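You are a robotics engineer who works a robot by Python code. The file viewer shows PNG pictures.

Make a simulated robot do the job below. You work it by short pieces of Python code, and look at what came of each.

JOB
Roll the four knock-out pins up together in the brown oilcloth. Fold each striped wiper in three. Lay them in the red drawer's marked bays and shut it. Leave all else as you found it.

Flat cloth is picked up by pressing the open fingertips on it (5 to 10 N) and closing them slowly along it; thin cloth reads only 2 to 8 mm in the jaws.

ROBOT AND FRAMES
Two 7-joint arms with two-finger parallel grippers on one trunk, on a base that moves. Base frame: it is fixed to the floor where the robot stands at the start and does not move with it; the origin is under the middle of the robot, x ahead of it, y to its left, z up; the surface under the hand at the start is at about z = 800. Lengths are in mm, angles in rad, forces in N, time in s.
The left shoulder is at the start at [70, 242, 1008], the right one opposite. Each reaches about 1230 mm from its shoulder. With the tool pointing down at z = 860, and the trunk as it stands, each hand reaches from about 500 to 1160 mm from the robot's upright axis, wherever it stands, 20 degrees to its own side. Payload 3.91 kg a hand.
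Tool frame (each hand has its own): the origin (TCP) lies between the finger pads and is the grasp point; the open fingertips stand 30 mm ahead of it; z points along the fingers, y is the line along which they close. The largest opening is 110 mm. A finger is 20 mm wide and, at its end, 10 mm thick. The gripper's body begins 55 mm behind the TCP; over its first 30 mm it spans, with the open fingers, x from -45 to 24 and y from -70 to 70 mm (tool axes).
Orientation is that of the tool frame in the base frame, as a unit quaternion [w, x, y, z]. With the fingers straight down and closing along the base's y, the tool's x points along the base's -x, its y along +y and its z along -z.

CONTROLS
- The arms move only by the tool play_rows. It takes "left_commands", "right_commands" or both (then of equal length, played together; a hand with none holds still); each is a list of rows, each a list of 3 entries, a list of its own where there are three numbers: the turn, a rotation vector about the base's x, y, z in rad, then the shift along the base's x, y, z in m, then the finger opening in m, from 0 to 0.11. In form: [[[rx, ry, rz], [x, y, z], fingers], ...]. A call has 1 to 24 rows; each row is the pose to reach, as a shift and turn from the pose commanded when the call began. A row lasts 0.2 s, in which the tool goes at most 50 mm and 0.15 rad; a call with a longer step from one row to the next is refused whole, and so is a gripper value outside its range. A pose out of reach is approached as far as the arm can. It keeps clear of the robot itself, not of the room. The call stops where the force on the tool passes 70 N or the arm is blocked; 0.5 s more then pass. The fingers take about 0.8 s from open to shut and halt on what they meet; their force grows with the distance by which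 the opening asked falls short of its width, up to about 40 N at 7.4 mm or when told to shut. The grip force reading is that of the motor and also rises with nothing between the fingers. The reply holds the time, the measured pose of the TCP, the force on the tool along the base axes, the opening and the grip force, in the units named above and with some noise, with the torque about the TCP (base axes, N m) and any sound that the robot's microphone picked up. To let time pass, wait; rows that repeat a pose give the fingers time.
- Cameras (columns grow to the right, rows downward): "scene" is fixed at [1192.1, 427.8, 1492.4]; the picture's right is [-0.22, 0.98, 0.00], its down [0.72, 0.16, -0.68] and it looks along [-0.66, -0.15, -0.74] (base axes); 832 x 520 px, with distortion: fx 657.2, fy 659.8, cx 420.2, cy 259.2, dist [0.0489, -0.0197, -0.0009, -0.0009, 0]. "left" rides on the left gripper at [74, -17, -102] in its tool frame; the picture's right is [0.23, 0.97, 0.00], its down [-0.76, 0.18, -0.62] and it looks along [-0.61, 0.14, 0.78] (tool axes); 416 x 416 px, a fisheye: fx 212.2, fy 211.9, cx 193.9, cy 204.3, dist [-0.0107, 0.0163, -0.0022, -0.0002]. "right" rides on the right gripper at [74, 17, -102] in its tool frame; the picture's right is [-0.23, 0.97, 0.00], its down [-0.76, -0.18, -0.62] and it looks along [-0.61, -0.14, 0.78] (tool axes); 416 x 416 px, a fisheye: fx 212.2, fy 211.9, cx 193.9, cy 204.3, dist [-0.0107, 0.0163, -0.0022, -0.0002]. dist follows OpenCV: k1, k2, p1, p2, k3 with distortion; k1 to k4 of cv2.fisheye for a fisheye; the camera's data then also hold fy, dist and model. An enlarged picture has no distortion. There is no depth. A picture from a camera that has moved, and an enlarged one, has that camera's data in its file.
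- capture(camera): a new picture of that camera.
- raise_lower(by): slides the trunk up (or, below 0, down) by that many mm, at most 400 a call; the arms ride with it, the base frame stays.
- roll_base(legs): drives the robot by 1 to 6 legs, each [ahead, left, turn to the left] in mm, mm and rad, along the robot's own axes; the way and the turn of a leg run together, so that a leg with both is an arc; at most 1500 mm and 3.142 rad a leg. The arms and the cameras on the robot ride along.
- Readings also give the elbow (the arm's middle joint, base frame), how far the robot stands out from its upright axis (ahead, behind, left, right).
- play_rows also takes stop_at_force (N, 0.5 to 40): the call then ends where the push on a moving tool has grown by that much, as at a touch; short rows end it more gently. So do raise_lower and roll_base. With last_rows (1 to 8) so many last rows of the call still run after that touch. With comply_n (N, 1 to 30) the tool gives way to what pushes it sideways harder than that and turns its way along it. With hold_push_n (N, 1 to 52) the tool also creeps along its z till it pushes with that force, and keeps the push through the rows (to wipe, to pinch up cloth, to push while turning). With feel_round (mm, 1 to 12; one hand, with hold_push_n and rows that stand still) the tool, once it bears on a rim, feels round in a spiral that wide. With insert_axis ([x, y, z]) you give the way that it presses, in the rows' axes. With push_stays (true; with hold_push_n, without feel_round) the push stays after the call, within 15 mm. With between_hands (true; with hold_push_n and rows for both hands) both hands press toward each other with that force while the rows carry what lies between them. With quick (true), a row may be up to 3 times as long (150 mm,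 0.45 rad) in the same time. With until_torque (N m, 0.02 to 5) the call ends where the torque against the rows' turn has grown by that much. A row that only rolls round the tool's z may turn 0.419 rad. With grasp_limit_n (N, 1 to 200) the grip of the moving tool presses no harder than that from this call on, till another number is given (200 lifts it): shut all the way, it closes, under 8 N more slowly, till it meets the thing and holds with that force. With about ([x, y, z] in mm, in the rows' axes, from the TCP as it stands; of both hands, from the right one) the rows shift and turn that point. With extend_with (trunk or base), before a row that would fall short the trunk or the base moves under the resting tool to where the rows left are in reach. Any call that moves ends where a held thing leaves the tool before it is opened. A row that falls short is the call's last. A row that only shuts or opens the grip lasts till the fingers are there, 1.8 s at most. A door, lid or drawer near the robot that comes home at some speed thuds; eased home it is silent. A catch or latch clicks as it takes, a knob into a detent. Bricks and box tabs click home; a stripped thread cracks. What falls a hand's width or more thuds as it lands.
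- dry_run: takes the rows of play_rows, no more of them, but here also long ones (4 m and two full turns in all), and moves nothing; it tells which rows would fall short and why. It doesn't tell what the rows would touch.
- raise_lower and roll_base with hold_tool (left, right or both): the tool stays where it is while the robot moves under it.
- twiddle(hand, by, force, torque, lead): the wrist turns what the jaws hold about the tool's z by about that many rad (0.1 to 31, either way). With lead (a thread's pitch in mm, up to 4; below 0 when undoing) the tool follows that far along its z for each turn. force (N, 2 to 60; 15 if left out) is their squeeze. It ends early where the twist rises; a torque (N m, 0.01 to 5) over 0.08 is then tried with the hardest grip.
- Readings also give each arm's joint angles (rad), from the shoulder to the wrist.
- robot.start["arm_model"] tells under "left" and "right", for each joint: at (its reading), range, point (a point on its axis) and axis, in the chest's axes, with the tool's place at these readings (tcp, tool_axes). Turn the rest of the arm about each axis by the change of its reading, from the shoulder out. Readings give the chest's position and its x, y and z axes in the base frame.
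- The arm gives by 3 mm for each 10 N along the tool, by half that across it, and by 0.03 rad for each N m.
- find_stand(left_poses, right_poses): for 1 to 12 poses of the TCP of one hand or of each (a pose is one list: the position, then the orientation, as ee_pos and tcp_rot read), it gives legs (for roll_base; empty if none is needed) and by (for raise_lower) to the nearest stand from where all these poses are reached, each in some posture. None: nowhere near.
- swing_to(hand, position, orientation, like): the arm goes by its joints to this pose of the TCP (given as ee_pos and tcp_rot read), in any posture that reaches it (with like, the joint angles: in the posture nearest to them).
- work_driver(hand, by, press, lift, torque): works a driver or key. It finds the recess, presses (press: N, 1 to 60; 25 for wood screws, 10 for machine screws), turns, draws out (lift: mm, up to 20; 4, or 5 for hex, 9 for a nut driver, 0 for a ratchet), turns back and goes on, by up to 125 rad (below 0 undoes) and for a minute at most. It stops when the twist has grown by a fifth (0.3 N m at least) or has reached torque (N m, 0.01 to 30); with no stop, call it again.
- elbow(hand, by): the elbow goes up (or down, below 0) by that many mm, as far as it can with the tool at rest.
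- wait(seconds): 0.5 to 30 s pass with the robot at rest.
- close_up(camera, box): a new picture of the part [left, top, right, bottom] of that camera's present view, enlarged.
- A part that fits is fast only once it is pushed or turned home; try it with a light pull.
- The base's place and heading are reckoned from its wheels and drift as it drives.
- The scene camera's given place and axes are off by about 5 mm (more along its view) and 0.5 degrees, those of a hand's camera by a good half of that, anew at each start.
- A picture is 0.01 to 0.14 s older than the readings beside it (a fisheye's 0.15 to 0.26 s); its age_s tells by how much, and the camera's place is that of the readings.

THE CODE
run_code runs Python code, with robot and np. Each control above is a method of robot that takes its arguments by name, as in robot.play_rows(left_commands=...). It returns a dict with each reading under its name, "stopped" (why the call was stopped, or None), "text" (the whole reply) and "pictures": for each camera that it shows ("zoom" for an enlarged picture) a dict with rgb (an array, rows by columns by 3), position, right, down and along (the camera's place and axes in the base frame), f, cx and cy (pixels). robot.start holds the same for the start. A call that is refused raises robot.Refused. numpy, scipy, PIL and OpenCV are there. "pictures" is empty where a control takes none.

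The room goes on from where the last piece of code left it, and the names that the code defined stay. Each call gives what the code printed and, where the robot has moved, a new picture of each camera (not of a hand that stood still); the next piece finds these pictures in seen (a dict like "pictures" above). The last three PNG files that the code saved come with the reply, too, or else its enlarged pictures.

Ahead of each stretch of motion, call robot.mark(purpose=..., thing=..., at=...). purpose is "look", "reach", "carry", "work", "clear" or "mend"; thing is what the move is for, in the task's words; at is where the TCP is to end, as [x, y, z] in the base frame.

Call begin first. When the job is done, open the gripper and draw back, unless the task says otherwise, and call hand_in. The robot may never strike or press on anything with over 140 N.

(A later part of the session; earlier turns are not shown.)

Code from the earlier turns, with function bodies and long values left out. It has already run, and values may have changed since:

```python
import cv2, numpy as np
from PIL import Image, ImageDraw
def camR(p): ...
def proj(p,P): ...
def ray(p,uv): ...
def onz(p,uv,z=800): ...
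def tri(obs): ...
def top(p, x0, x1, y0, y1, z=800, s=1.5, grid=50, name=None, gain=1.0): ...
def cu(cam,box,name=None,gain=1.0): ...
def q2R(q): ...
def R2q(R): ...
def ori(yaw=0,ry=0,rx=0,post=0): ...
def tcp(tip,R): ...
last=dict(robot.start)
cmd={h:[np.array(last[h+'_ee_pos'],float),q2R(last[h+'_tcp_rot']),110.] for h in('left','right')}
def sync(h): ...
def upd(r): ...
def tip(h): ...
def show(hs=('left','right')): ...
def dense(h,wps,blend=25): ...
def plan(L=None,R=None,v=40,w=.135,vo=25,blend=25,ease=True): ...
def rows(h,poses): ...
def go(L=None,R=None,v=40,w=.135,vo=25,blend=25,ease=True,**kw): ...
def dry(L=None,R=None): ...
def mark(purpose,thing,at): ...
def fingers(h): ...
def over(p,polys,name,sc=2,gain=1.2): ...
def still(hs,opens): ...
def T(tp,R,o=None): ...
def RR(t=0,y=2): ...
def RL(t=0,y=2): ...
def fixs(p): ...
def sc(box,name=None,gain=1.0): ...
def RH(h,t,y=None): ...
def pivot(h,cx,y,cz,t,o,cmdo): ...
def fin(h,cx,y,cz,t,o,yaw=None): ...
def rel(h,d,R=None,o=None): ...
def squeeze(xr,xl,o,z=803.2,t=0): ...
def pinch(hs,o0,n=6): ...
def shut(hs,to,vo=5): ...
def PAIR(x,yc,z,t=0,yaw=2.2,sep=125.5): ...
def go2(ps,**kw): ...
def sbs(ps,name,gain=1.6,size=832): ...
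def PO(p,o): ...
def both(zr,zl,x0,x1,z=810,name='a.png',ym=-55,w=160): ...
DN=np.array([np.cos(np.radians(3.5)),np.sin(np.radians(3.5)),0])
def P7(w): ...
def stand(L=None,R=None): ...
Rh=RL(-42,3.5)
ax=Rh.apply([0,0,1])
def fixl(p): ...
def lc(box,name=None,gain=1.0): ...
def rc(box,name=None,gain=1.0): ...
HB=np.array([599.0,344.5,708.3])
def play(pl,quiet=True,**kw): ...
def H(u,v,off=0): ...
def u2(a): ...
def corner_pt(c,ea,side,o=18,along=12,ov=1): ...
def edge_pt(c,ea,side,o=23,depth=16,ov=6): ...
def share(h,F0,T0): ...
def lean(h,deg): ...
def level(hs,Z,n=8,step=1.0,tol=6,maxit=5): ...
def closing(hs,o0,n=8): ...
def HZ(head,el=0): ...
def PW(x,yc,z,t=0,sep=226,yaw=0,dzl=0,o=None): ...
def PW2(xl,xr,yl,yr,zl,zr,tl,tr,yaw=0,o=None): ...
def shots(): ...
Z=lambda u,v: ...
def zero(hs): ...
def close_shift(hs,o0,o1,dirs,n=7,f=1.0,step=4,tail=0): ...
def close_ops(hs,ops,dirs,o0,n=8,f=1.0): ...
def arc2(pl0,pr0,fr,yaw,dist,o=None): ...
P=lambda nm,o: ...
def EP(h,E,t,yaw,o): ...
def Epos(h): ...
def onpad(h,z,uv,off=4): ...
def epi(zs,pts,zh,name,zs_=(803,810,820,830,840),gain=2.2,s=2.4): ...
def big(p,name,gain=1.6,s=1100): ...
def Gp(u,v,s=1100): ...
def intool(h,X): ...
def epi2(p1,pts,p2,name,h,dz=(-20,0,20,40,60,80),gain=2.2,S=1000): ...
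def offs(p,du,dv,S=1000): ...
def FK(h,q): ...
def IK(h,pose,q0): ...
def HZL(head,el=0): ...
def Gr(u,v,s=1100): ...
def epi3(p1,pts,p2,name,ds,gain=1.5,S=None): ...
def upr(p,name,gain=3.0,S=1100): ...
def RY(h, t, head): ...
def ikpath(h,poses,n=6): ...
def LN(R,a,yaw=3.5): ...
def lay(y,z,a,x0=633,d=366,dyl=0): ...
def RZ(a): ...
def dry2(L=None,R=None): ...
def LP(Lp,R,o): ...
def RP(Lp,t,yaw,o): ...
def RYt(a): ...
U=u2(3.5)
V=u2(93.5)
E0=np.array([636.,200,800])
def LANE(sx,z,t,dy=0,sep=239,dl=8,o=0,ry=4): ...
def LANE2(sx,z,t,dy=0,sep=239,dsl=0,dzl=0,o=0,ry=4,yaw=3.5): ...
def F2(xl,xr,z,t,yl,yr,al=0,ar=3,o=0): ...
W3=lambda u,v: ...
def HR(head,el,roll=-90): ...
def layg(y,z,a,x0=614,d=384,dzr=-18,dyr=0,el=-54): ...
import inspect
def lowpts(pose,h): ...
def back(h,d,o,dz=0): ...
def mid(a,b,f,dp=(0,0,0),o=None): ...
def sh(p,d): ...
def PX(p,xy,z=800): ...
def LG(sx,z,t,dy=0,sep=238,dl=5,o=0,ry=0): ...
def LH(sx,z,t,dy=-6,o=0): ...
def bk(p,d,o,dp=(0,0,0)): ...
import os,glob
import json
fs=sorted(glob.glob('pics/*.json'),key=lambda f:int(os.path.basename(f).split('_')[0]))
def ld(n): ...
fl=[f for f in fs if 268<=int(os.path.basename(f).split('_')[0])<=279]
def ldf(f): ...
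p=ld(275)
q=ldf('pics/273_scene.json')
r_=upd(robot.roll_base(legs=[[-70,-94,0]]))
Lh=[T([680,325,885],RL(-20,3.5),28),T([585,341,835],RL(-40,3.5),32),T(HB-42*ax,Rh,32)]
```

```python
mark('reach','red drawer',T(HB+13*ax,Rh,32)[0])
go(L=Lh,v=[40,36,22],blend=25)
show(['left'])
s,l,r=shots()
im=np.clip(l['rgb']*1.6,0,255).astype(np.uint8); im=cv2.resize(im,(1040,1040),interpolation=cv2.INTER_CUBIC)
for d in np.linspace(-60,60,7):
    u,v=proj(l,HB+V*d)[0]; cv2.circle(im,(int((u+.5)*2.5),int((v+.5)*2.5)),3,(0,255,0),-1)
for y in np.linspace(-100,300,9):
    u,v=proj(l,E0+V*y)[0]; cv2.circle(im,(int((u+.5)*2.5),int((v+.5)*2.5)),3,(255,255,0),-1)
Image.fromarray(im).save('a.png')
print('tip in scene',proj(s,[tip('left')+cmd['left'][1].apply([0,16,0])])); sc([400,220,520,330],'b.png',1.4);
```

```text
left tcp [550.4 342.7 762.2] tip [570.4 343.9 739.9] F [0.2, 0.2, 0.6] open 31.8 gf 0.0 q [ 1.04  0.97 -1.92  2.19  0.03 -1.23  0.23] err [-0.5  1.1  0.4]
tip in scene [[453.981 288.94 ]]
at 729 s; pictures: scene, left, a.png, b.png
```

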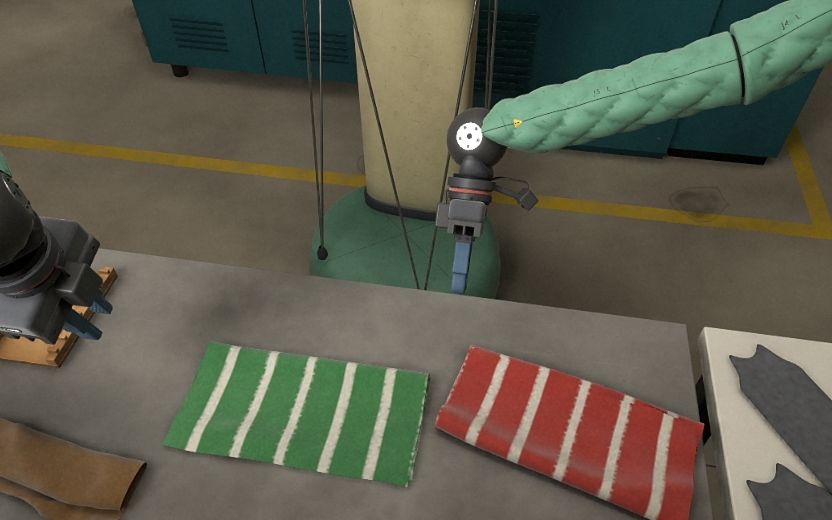

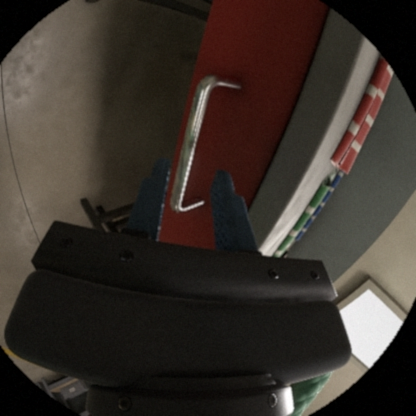

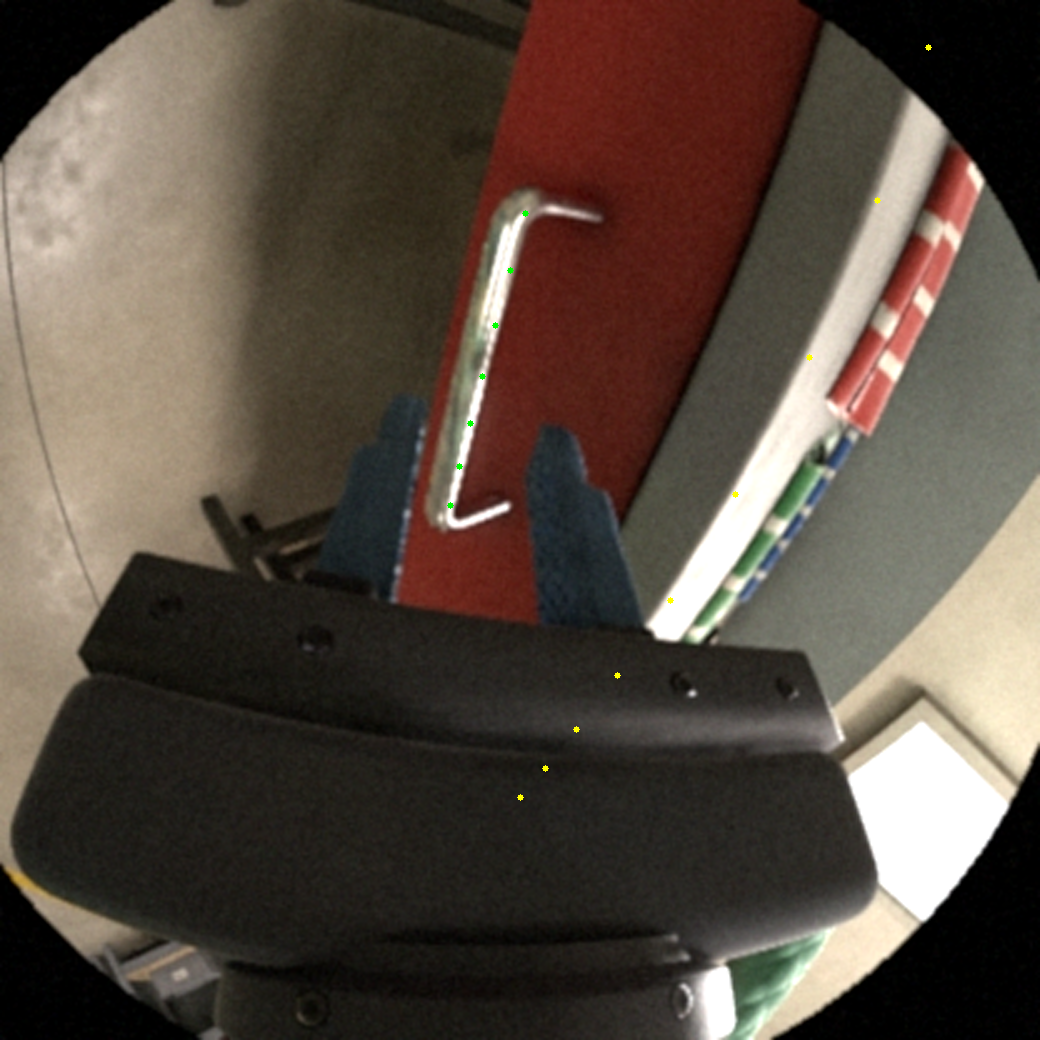

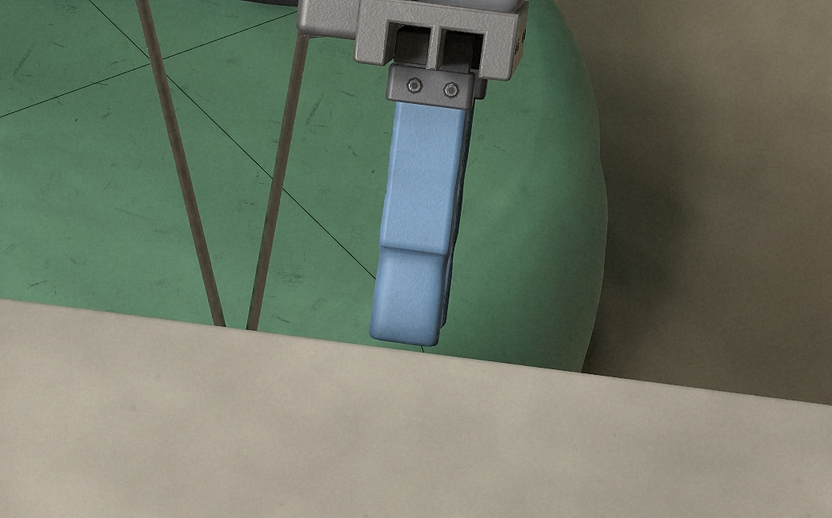

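```python
def overlay_fingers(z,h,S=1):
    im=np.clip(z['rgb']*1.4,0,255).astype(np.uint8).copy(); R=q2R(last[h+'_tcp_rot']); p=np.array(last[h+'_ee_pos']); o=last[h+'_opening']
    for sg in(1,-1):
        pts=p+R.apply([[-10,sg*o/2,30],[10,sg*o/2,30],[10,sg*(o/2+10),30],[-10,sg*(o/2+10),30]])
        cv2.polylines(im,[np.round(proj(z,pts)).astype(np.int32)],True,(255,255,0),1)
    return im
za=sc([410,245,510,308]); zb=sc([30,280,130,343])
Image.fromarray(np.vstack([overlay_fingers(za,'left'),overlay_fingers(zb,'right')])).save('a.png')
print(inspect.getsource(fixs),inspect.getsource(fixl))
top(r,600,1100,-260,160,name='b.png',s=1.8,gain=1.4); top(s,600,1100,-260,160,name='c.png',s=1.8,gain=1.4);
```

```text
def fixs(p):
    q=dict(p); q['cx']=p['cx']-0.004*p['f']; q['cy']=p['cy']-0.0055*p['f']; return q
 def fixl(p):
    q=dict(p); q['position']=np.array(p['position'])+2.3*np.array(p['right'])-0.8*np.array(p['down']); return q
at 729 s; pictures: a.png, b.png, c.png
```

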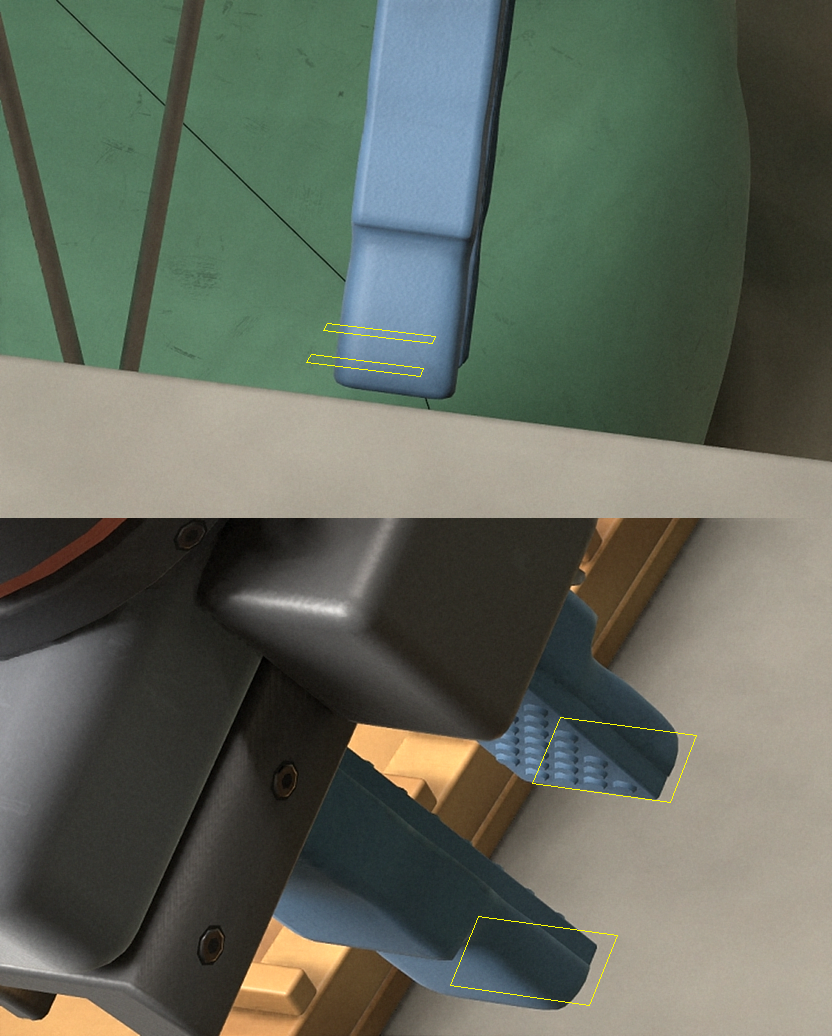

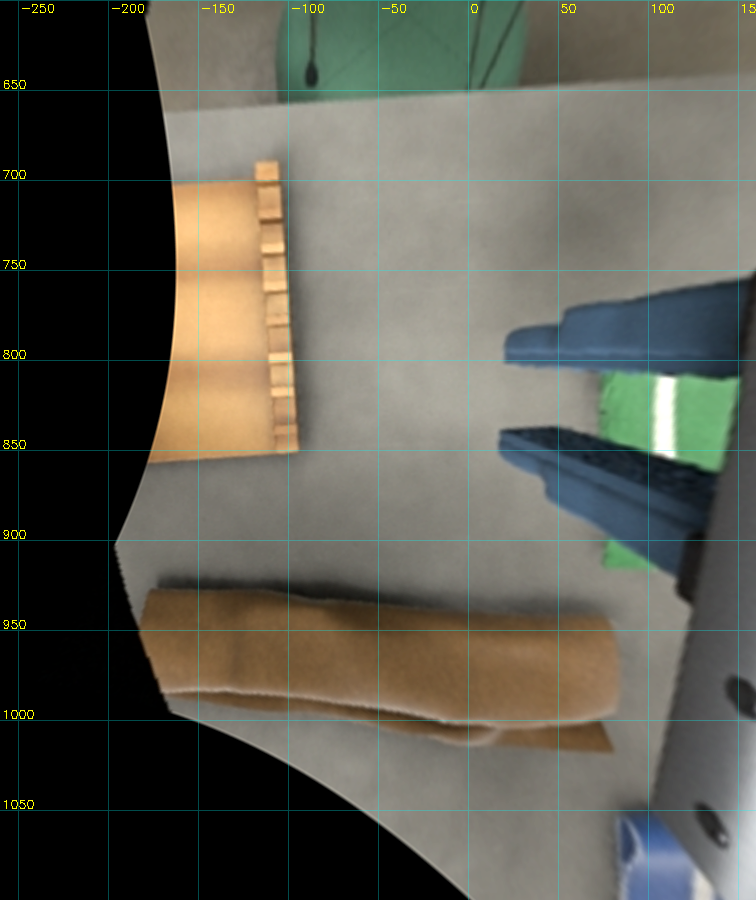

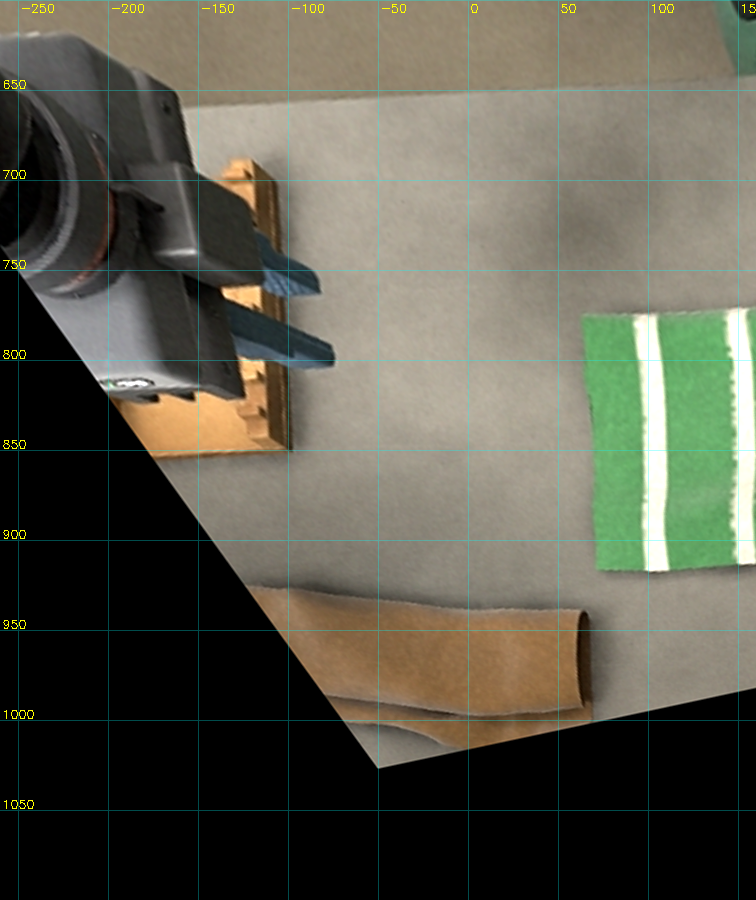

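```python
HB2=HB-Rh.apply([0,2.5,0]); print(HB2)
mark('reach','red drawer',T(HB2+13*ax,Rh,32)[0])
go(L=[T(HB2+13*ax,Rh,32)],v=16)
show(['left'])
go(L=[T(HB2+13*ax,Rh,0)],vo=40,ease=False,grasp_limit_n=40)
show(['left'])
if 6<last['left_opening']<16 and not last['stopped']:
    tgt=T(HB2+13*ax-350*U,Rh,0)
    mark('work','red drawer',tgt[0])
    go(L=[T(HB2+13*ax-25*U,Rh,0),T(HB2+13*ax-325*U,Rh,0),tgt],v=[10,24,10],blend=0,comply_n=8)
    show(['left']); print(last['text'][:300])
s,l,r=shots()
```

```text
[597.146 344.387 706.627]
left tcp [585.5 344.4 719.1] tip [605.5 345.6 696.7] F [0.5, 0.8, 0.6] open 31.8 gf 0.0 q [ 1.03  0.92 -1.92  2.07  0.02 -1.15  0.24] err [-0.3  0.7 -0.2]
left tcp [585.  343.7 719.4] tip [605.  344.9 697.1] F [-1.0, 0.2, 0.7] open 11.8 gf 40.2 q [ 1.03  0.92 -1.92  2.07  0.02 -1.15  0.25] err [-0.8  0.   0.1]
left tcp [237.2 320.6 719.4] tip [257.4 321.6 697.2] F [3.6, -7.1, 0.7] open 11.8 gf 40.2 q [ 0.54  0.98 -2.03  2.4  -0.57 -1.57  0.37] err [0. 0. 0.]
clock: 734.9
left_ee_pos: [237.2, 320.6, 719.4]
left_tcp_rot: [0.251, 0.637, 0.681, 0.259]
left_ft_force: [3.6, -7.1, 0.7]
left_ft_torque: [-0.23, -0.12, -0.05]
left_opening: 11.8
left_gripper_force: 40.2
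left_joint angles: [0.543, 0.984, -2.033, 2.4, -0.567, -1.569, 0.374]
left_elbow: [199.0, 780.0
at 735 s; pictures: scene, left
```

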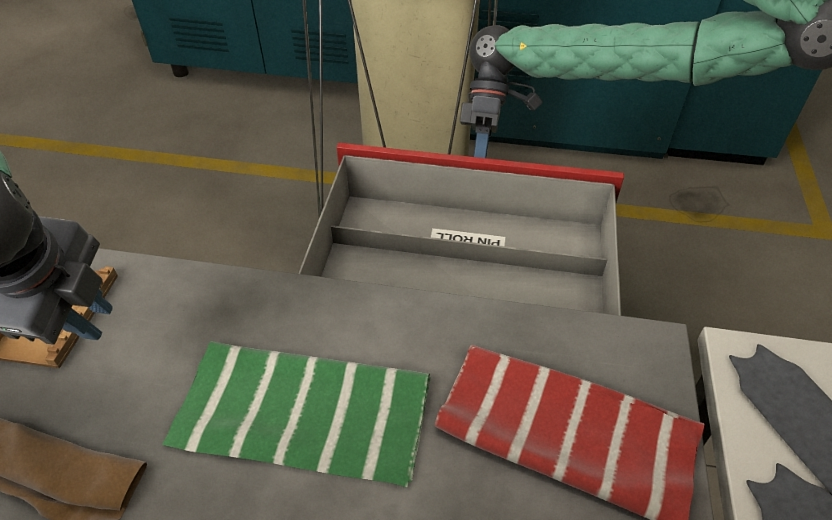

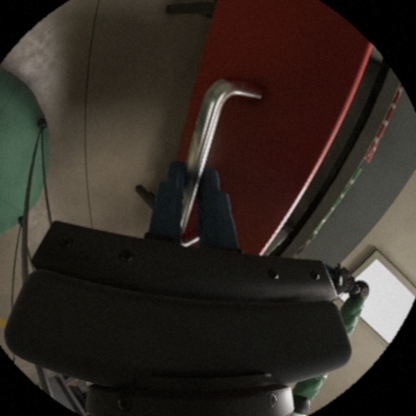

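```python
z1=lc([290,30,416,156],'a.png',3.0); z2=lc([240,140,366,266],'b.png',3.0)
im=np.clip(l['rgb']*3.0,0,255).astype(np.uint8); im=cv2.resize(im,(1248,1248),interpolation=cv2.INTER_CUBIC)
for sx,col in((0,(0,255,0)),(50,(255,255,0)),(100,(0,255,255)),(200,(255,0,255))):
    for y in np.linspace(-90,370,8):
        u,v=proj(l,E0+U*sx+V*y+[0,0,-50])[0]; cv2.circle(im,(int((u+.5)*3),int((v+.5)*3)),2,col,-1)
Image.fromarray(im[60:820,700:]).resize((822,1140)).save('c.png')
```

```text
at 735 s; pictures: a.png, b.png, c.png
```

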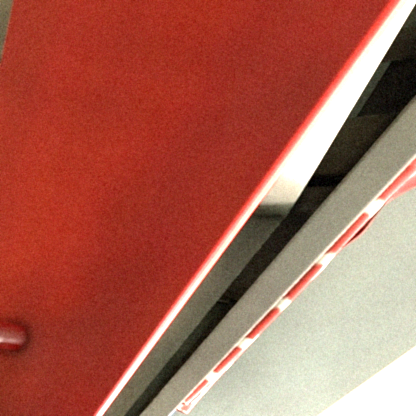

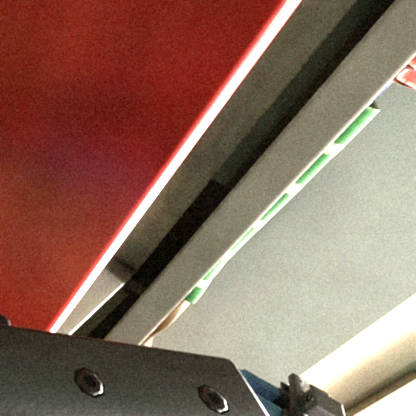

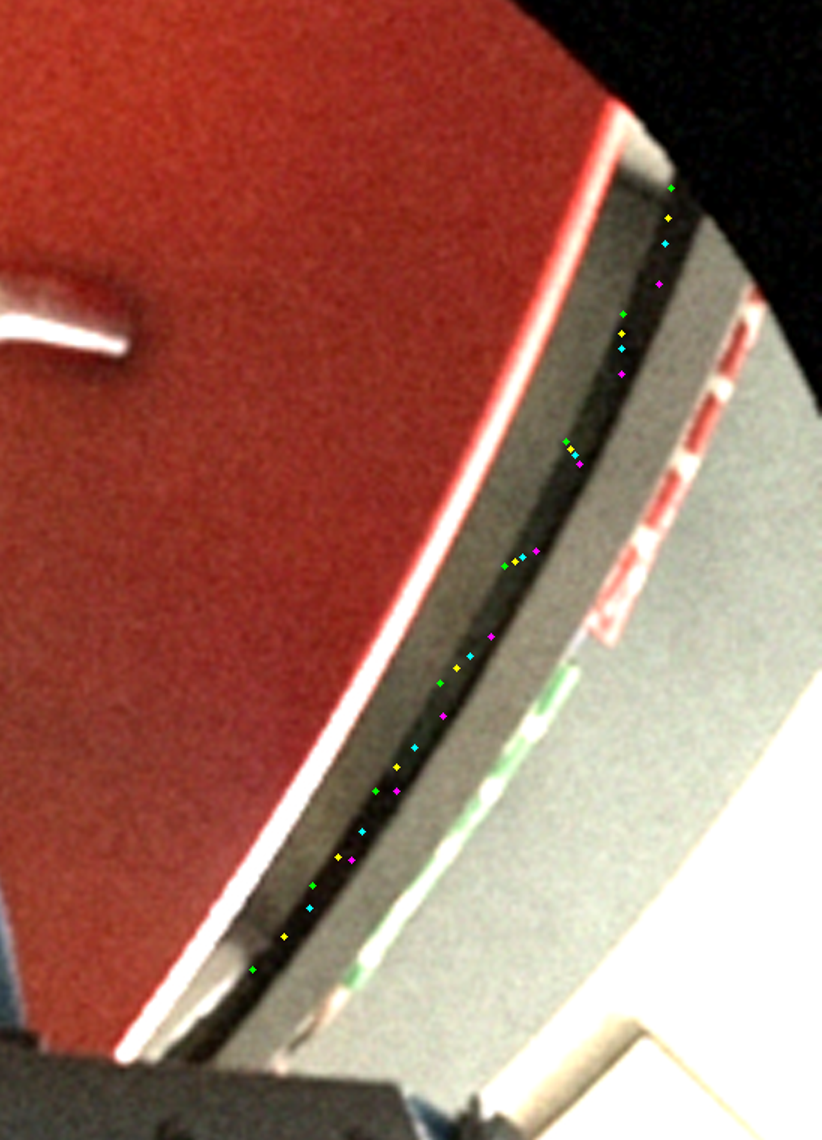

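```python
tl0=tip('left'); Rl0=cmd['left'][1]
Lw=[T(tl0,Rl0,34),T(tl0-30*ax,Rl0,36),T([230,320,768],RL(-60,3.5),40),T([272,320,815],RL(-66,3.5),45),T([450,295,832],RL(-62,3.5),50),T([680,180,895],RL(-35,0),65),T([900,40,905],RL(-6,-3.8),80),T([965,5,865],RL(0,-3.8),84)]
print(dry2(Lw)); ikpath('left',Lw)
for a in Lw: print(lowpts(a,'left')[0],np.round(a[0]-a[1].apply([0,0,190])))
print(dry2([T([965,5,802],RL(0,-3.8),84)],[T([957,-120,802],RR(0,-3.8),84)]))
```

```text
left hand would fall short: row 7, 8 (row 7: the arm would meet the other arm; short by 30.0 mm and 0.052 rad; the last pose is in reach with the trunk moved by -250.0 mm; with extend_with the robot looks for a place from which the rows are in reach)
[ 0.55  0.99 -2.03  2.39 -0.55 -1.55  0.38] elbow [ 202.  779. 1021.] err 0.0
[ 0.53  1.   -2.05  2.44 -0.59 -1.6   0.36] elbow [ 194.  782. 1021.] err 0.0
[ 0.47  0.97 -2.11  2.44 -0.97 -1.78  0.33] elbow [ 179.  773. 1001.] err 0.0
[ 0.53  0.99 -2.08  2.49 -1.01 -1.8   0.28] elbow [ 194.  780. 1017.] err 0.0
[ 0.77  0.96 -1.86  2.44 -0.52 -1.61  0.23] elbow [ 276.  768. 1056.] err 0.0
[ 1.11  0.7  -1.53  2.11  0.53 -1.44 -0.11] elbow [ 439.  666. 1113.] err 0.0
[ 1.25  0.22 -1.39  1.19  1.16 -1.49 -0.68] elbow [ 558.  427. 1144.] err 0.0
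[ 1.27 -0.02 -1.38  0.69  1.23 -1.46 -0.94] elbow [ 565.  298. 1152.] err 0.0
[237.0, 330.0, 679.0] [110. 314. 860.]
[216.0, 329.0, 701.0] [ 89. 313. 882.]
[214.0, 329.0, 742.0] [ 40. 308. 878.]
[258.0, 329.0, 785.0] [ 71. 308. 904.]
[433.0, 304.0, 801.0] [256. 283. 935.]
[645.0, 190.0, 871.0] [ 554.  180. 1075.]
[851.0, 53.0, 900.0] [ 877.   42. 1124.]
[914.0, 18.0, 865.0] [ 965.    5. 1085.]
every row is in reach
at 735 s; pictures: scene
```

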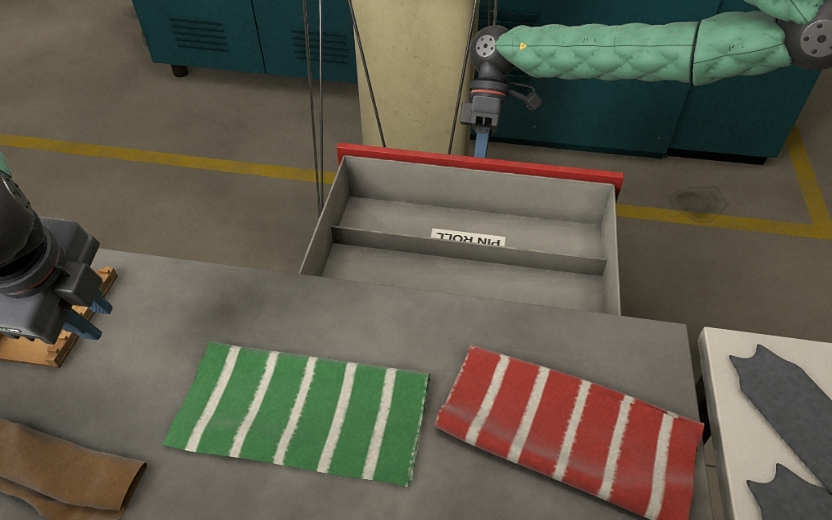

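```python
Rc=tuple(cmd['right']); Rt=T([957,-120,880],RR(0,-3.8),84)
Rw=[Rc,Rc,Rc,mid(Rc,Rt,.1),mid(Rc,Rt,.45),mid(Rc,Rt,.85),Rt,T([957,-120,862],RR(0,-3.8),84)]
Lw[-1]=T([965,5,862],RL(0,-3.8),84)
t_=dry2(Lw,Rw); print(t_)
if 'every row' in t_:
    mark('clear','red drawer',Lw[1][0])
    go(L=Lw[:2],v=14,vo=12,blend=2,grasp_limit_n=200)
    show(['left'])
    mark('reach','pin roll',Lw[-1][0])
    go(L=Lw[2:],R=Rw[2:],v=[22,30,40,44,44,24],blend=20)
    show()
    s,l,r=shots()
    a=top(l,860,1080,-230,140,z=812,s=2,gain=1.5); b=top(r,860,1080,-230,140,z=812,s=2,gain=1.5)
    Image.fromarray(np.vstack([a,b])).save('a.png')
    top(s,250,700,30,650,z=645,s=1.8,gain=1.3,name='b.png');
```

```text
every row is in reach
left tcp [215.9 320.9 742.5] tip [236.  322.  720.2] F [0.6, 0.4, 0.6] open 34.8 gf 0.0 q [ 0.52  1.   -2.04  2.45 -0.6  -1.62  0.35] err [-1.3  1.5  0.8]
left tcp [964.1   5.6 891. ] tip [964.1   5.9 861. ] F [0.6, 0.3, 0.5] open 84.7 gf 0.0 q [ 1.24  0.01 -1.31  0.78  1.14 -1.51 -0.9 ] err [-0.9  0.6 -1. ]
right tcp [ 957.6 -119.6  892.4] tip [ 957.6 -119.4  862.4] F [-0.3, -0.3, -0.6] open 84.0 gf 0.1 q [ 1.46  0.5  -1.81  1.11  1.61 -1.25 -0.88] err [0.6 0.4 0.4]
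at 746 s; pictures: scene, right, left, a.png, b.png
```

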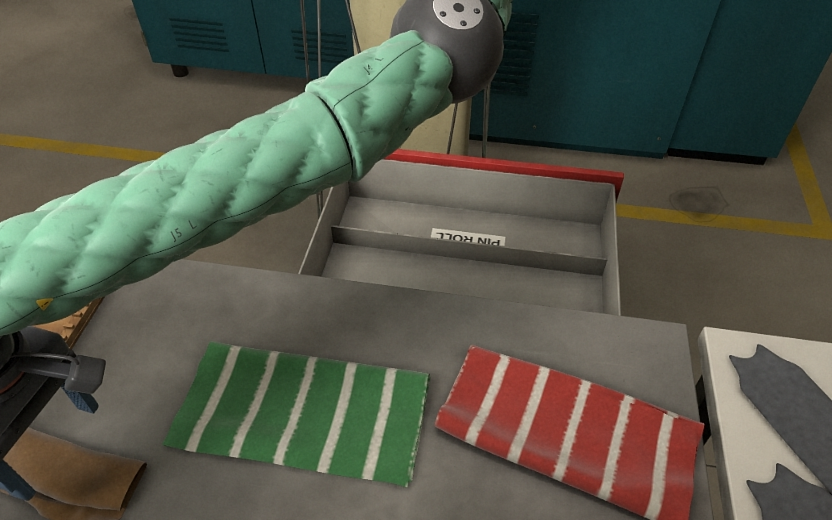

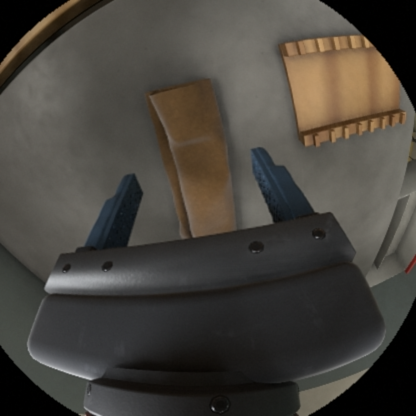

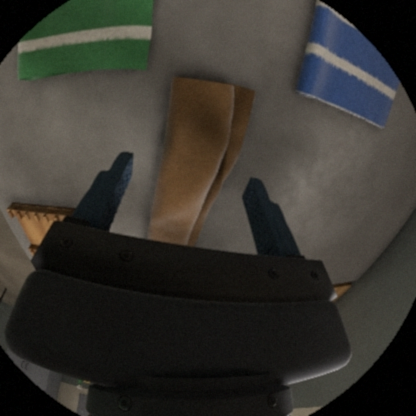

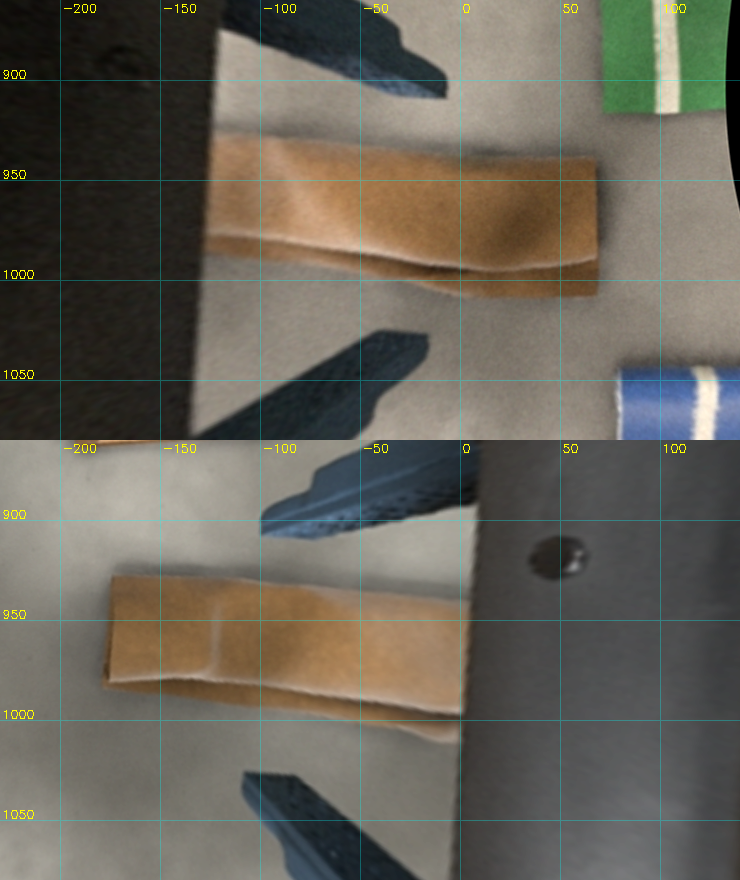

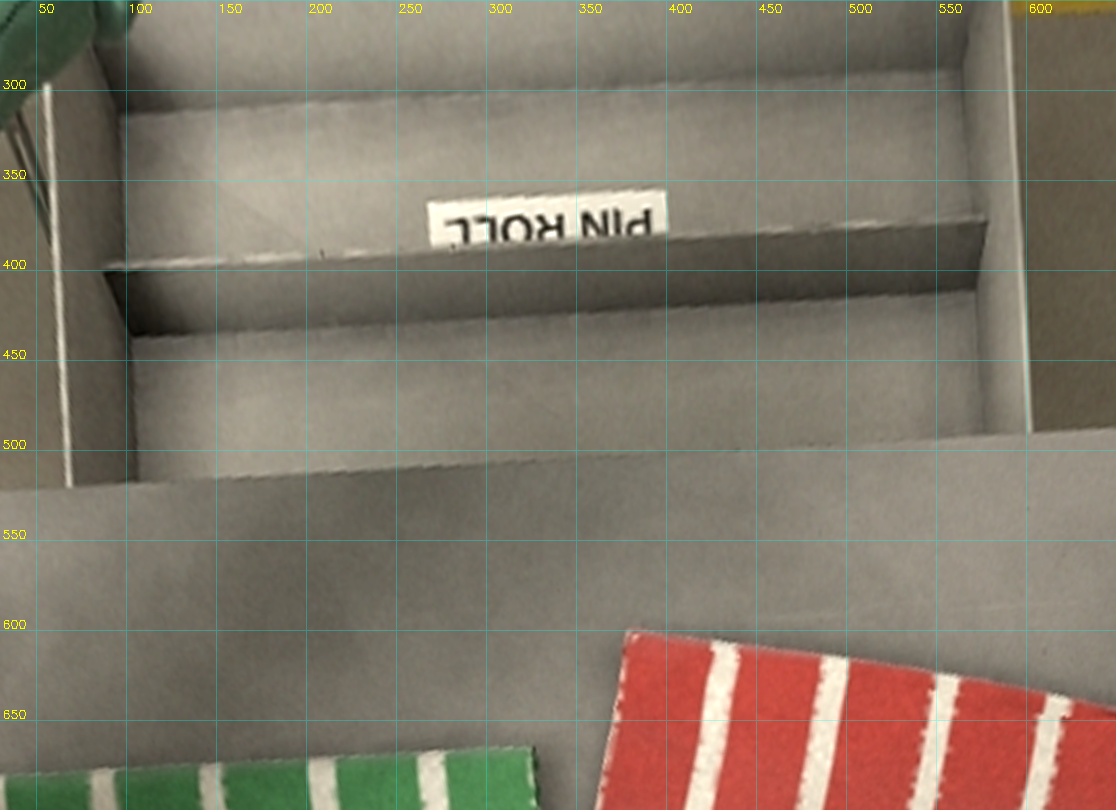

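```python
a=lc([130,65,290,245]); b=rc([115,65,275,245]); sbs([a,b],'a.png',1.7,800)
p0=fixs(ldf('pics/000_scene.json')); top(p0,660,900,-260,-40,z=825,s=3.5,gain=1.4,name='b.png');
```

```text
at 746 s; pictures: a.png, b.png
```

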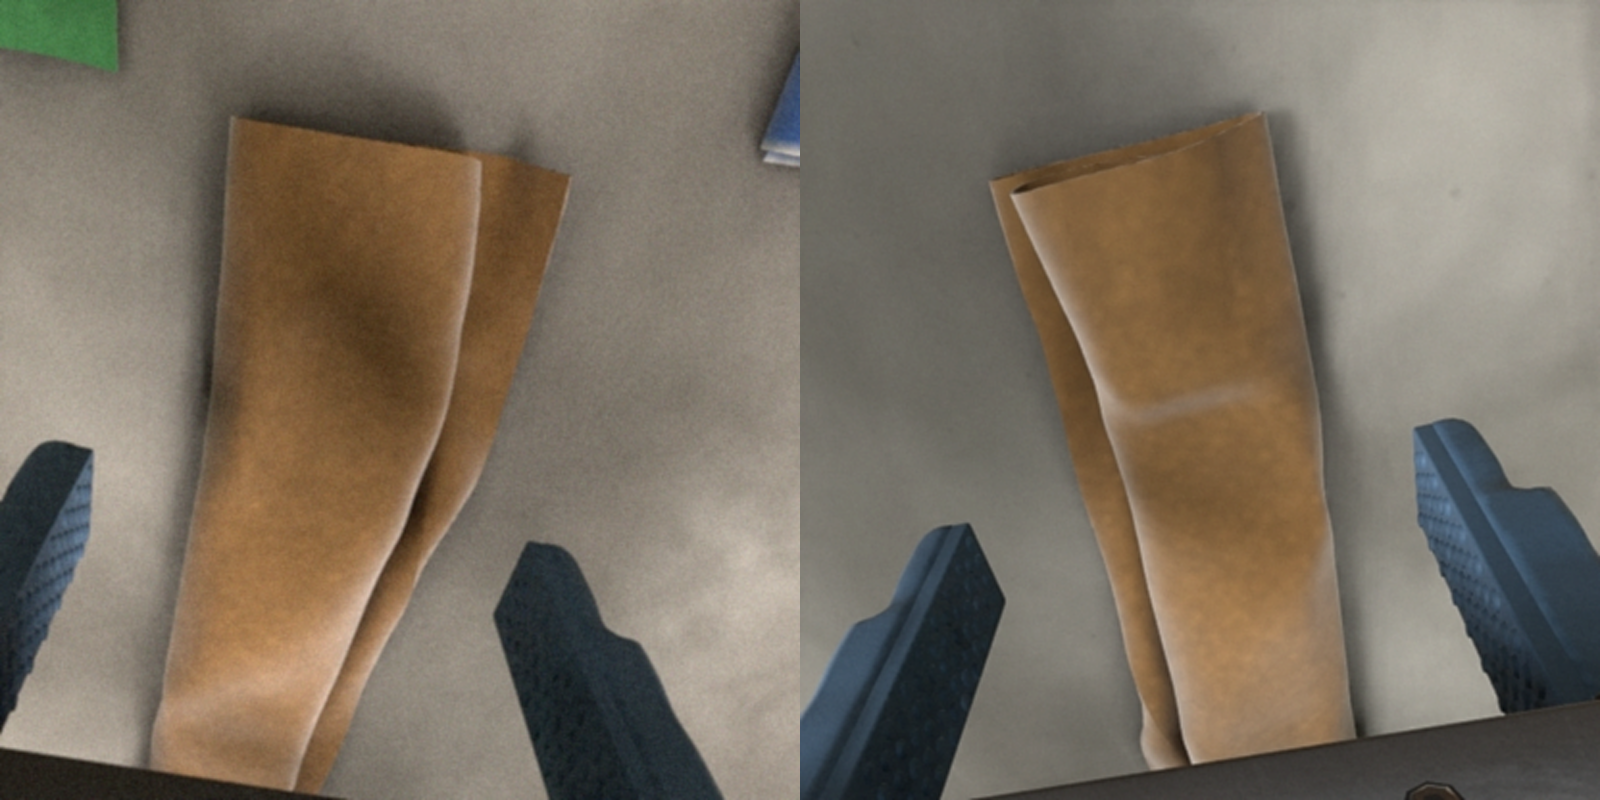

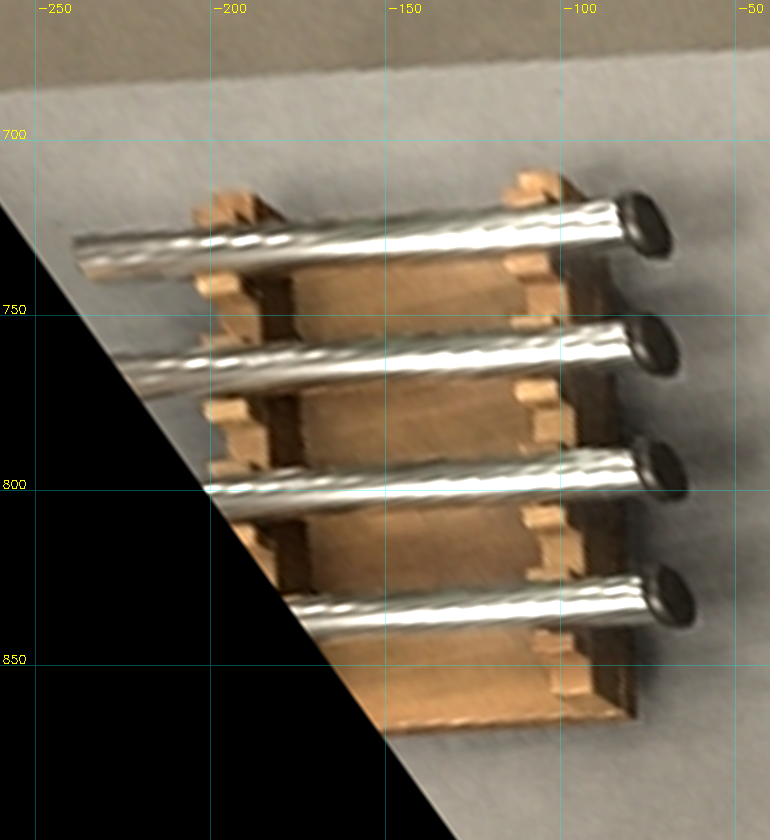

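```python
def RG(z,o): return T([965.5,0,z],RL(0,-3.8),o),T([955.5,-118,z],RR(0,-3.8),o)
ps=[RG(830,84),RG(808,84),RG(801.5,84)]
t_=dry2([p[0] for p in ps],[p[1] for p in ps]); print(t_)
if 'every row' in t_:
    mark('reach','pin roll',ps[-1][0][0])
    go2(ps[:2],v=18,blend=5)
    go2(ps[2:],v=3,stop_at_force=4)
    show()
    a=lc([110,85,310,255]); b=rc([95,85,295,255]); sbs([a,b],'a.png',1.7,700)
```

```text
every row is in reach
left tcp [964.1   0.6 831.1] tip [964.1   0.9 801.1] F [0.7, -0.1, 1.3] open 84.7 gf 0.0 q [ 1.2  -0.04 -1.31  0.67  1.11 -1.43 -0.95] err [-1.4  0.6 -0.4]
right tcp [ 955.7 -117.4  831.7] tip [ 955.7 -117.3  801.7] F [-0.2, -0.8, 0.0] open 84.0 gf 0.0 q [ 1.4   0.47 -1.83  1.05  1.6  -1.2  -0.9 ] err [0.2 0.6 0.2]
at 748 s; pictures: scene, right, left, a.png
```

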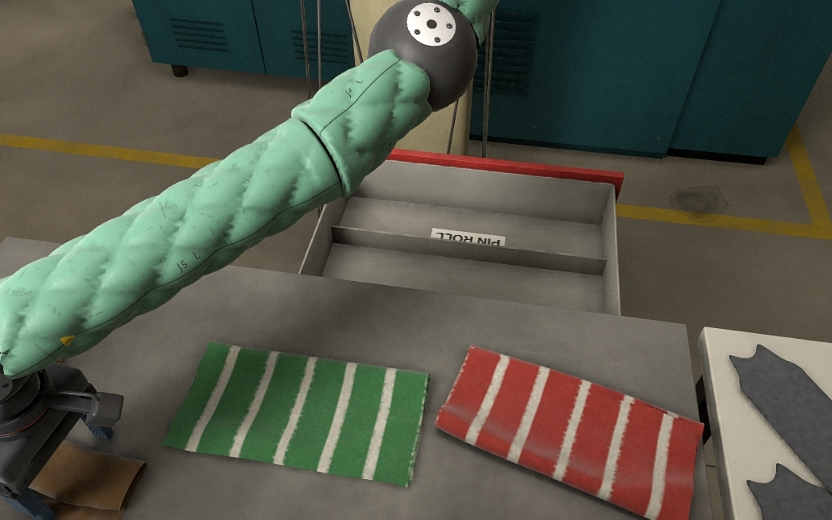

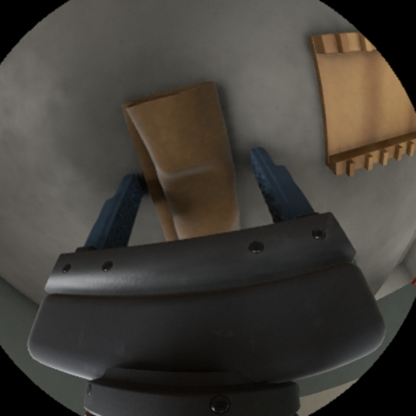

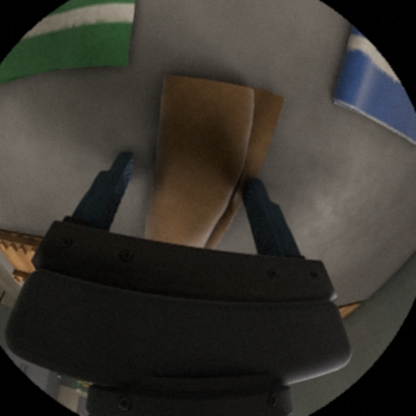

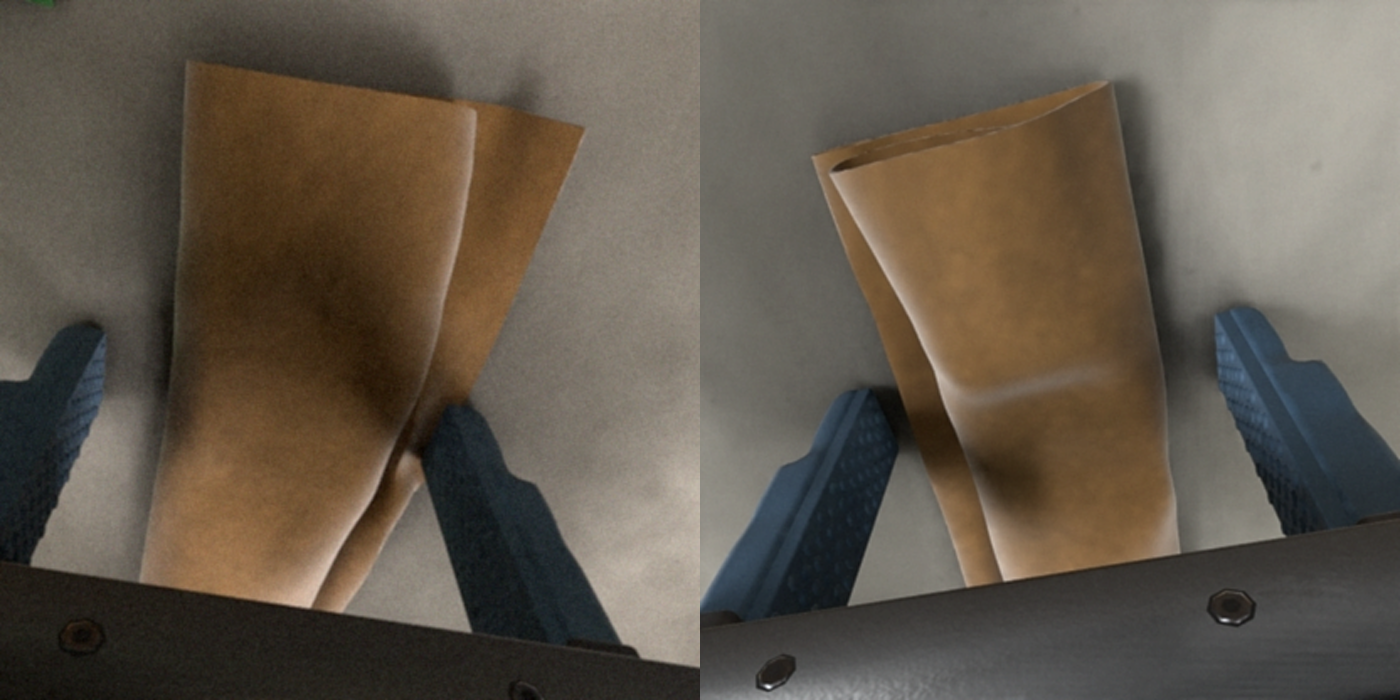

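```python
mark('reach','pin roll',RG(802,0)[0][0])
go2([RG(802,48),RG(802,0)],vo=6,ease=False,blend=0,grasp_limit_n=25)
show()
a=lc([110,85,310,255]); b=rc([95,85,295,255]); sbs([a,b],'a.png',1.7,700)
sc([0,390,200,520],'b.png',1.5);
```

```text
stopped: stopped in row 7 (left hand): the held thing left the tool; the commanded pose is now the measured one
left tcp [964.    0.6 831.4] tip [964.    0.9 801.4] F [1.1, 0.5, 0.5] open 41.1 gf 1.0 q [ 1.19 -0.04 -1.31  0.67  1.11 -1.44 -0.96] err [0. 0. 0.]
right tcp [ 956.1 -117.2  832.4] tip [ 956.1 -117.1  802.4] F [0.0, -0.8, -0.3] open 41.1 gf 0.6 q [ 1.4   0.47 -1.82  1.05  1.59 -1.2  -0.9 ] err [0. 0. 0.]
STOPPED stopped in row 7 (left hand): the held thing left the tool; the commanded pose is now the measured one
at 752 s; pictures: scene, right, left, a.png, b.png
```

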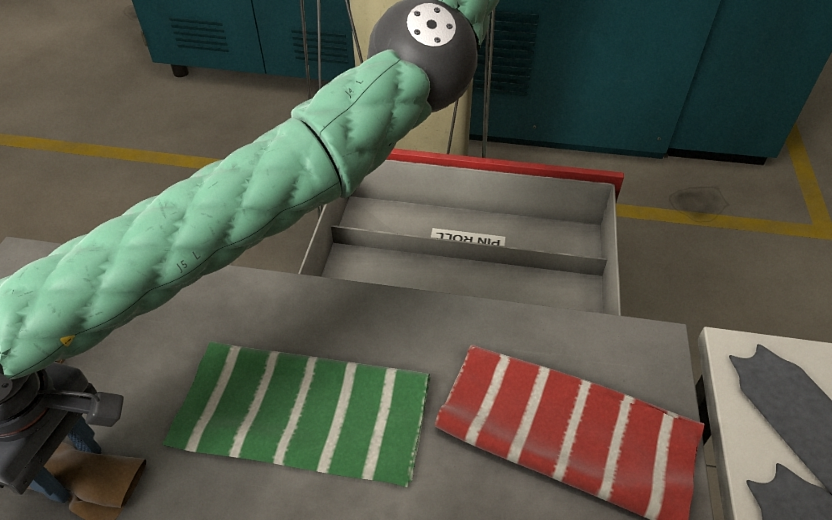

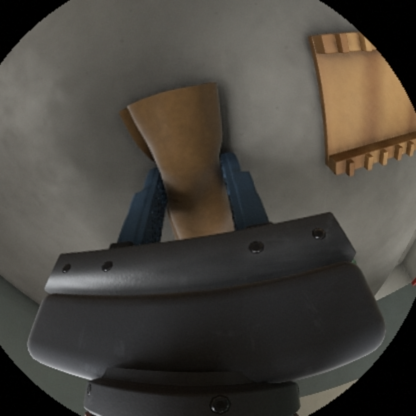

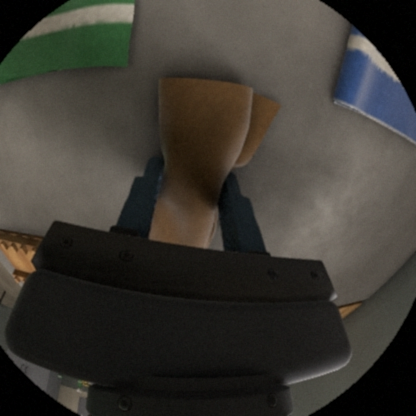

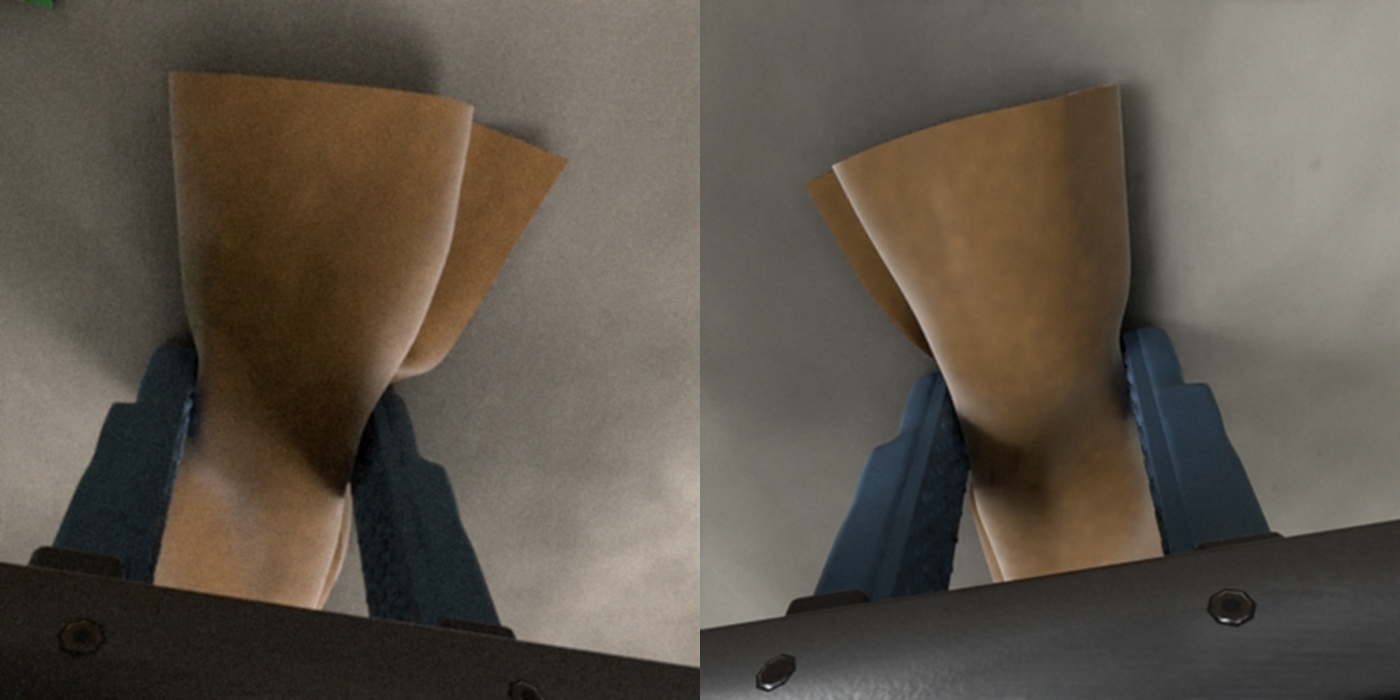

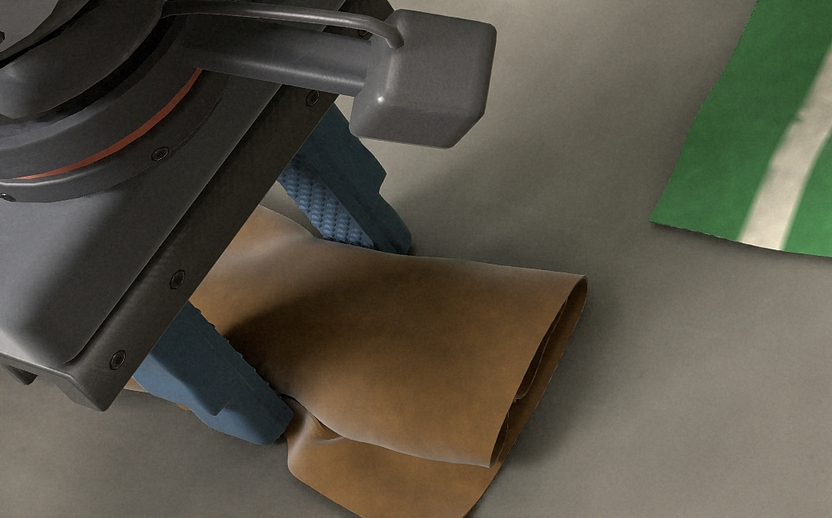

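```python
cmd['left'][2]=41; cmd['right'][2]=41
go2([RG(802,14),RG(802,0)],vo=[5][0],ease=False,blend=0,grasp_limit_n=25)
show()
a=lc([110,85,310,255]); b=rc([95,85,295,255]); sbs([a,b],'a.png',1.7,700)
sc([0,390,200,520],'b.png',1.5);
```

```text
left tcp [964.    1.1 833.4] tip [964.1   1.2 803.4] F [-2.5, 1.2, 2.6] open 26.6 gf 23.9 q [ 1.19 -0.04 -1.31  0.68  1.11 -1.43 -0.95] err [-1.5  1.1  1.4]
right tcp [ 955.1 -117.6  832.9] tip [ 955.1 -117.5  802.9] F [2.0, -0.2, 2.5] open 26.3 gf 23.5 q [ 1.4   0.47 -1.82  1.05  1.6  -1.2  -0.9 ] err [-0.4  0.4  0.9]
at 754 s; pictures: scene, right, left, a.png, b.png
```

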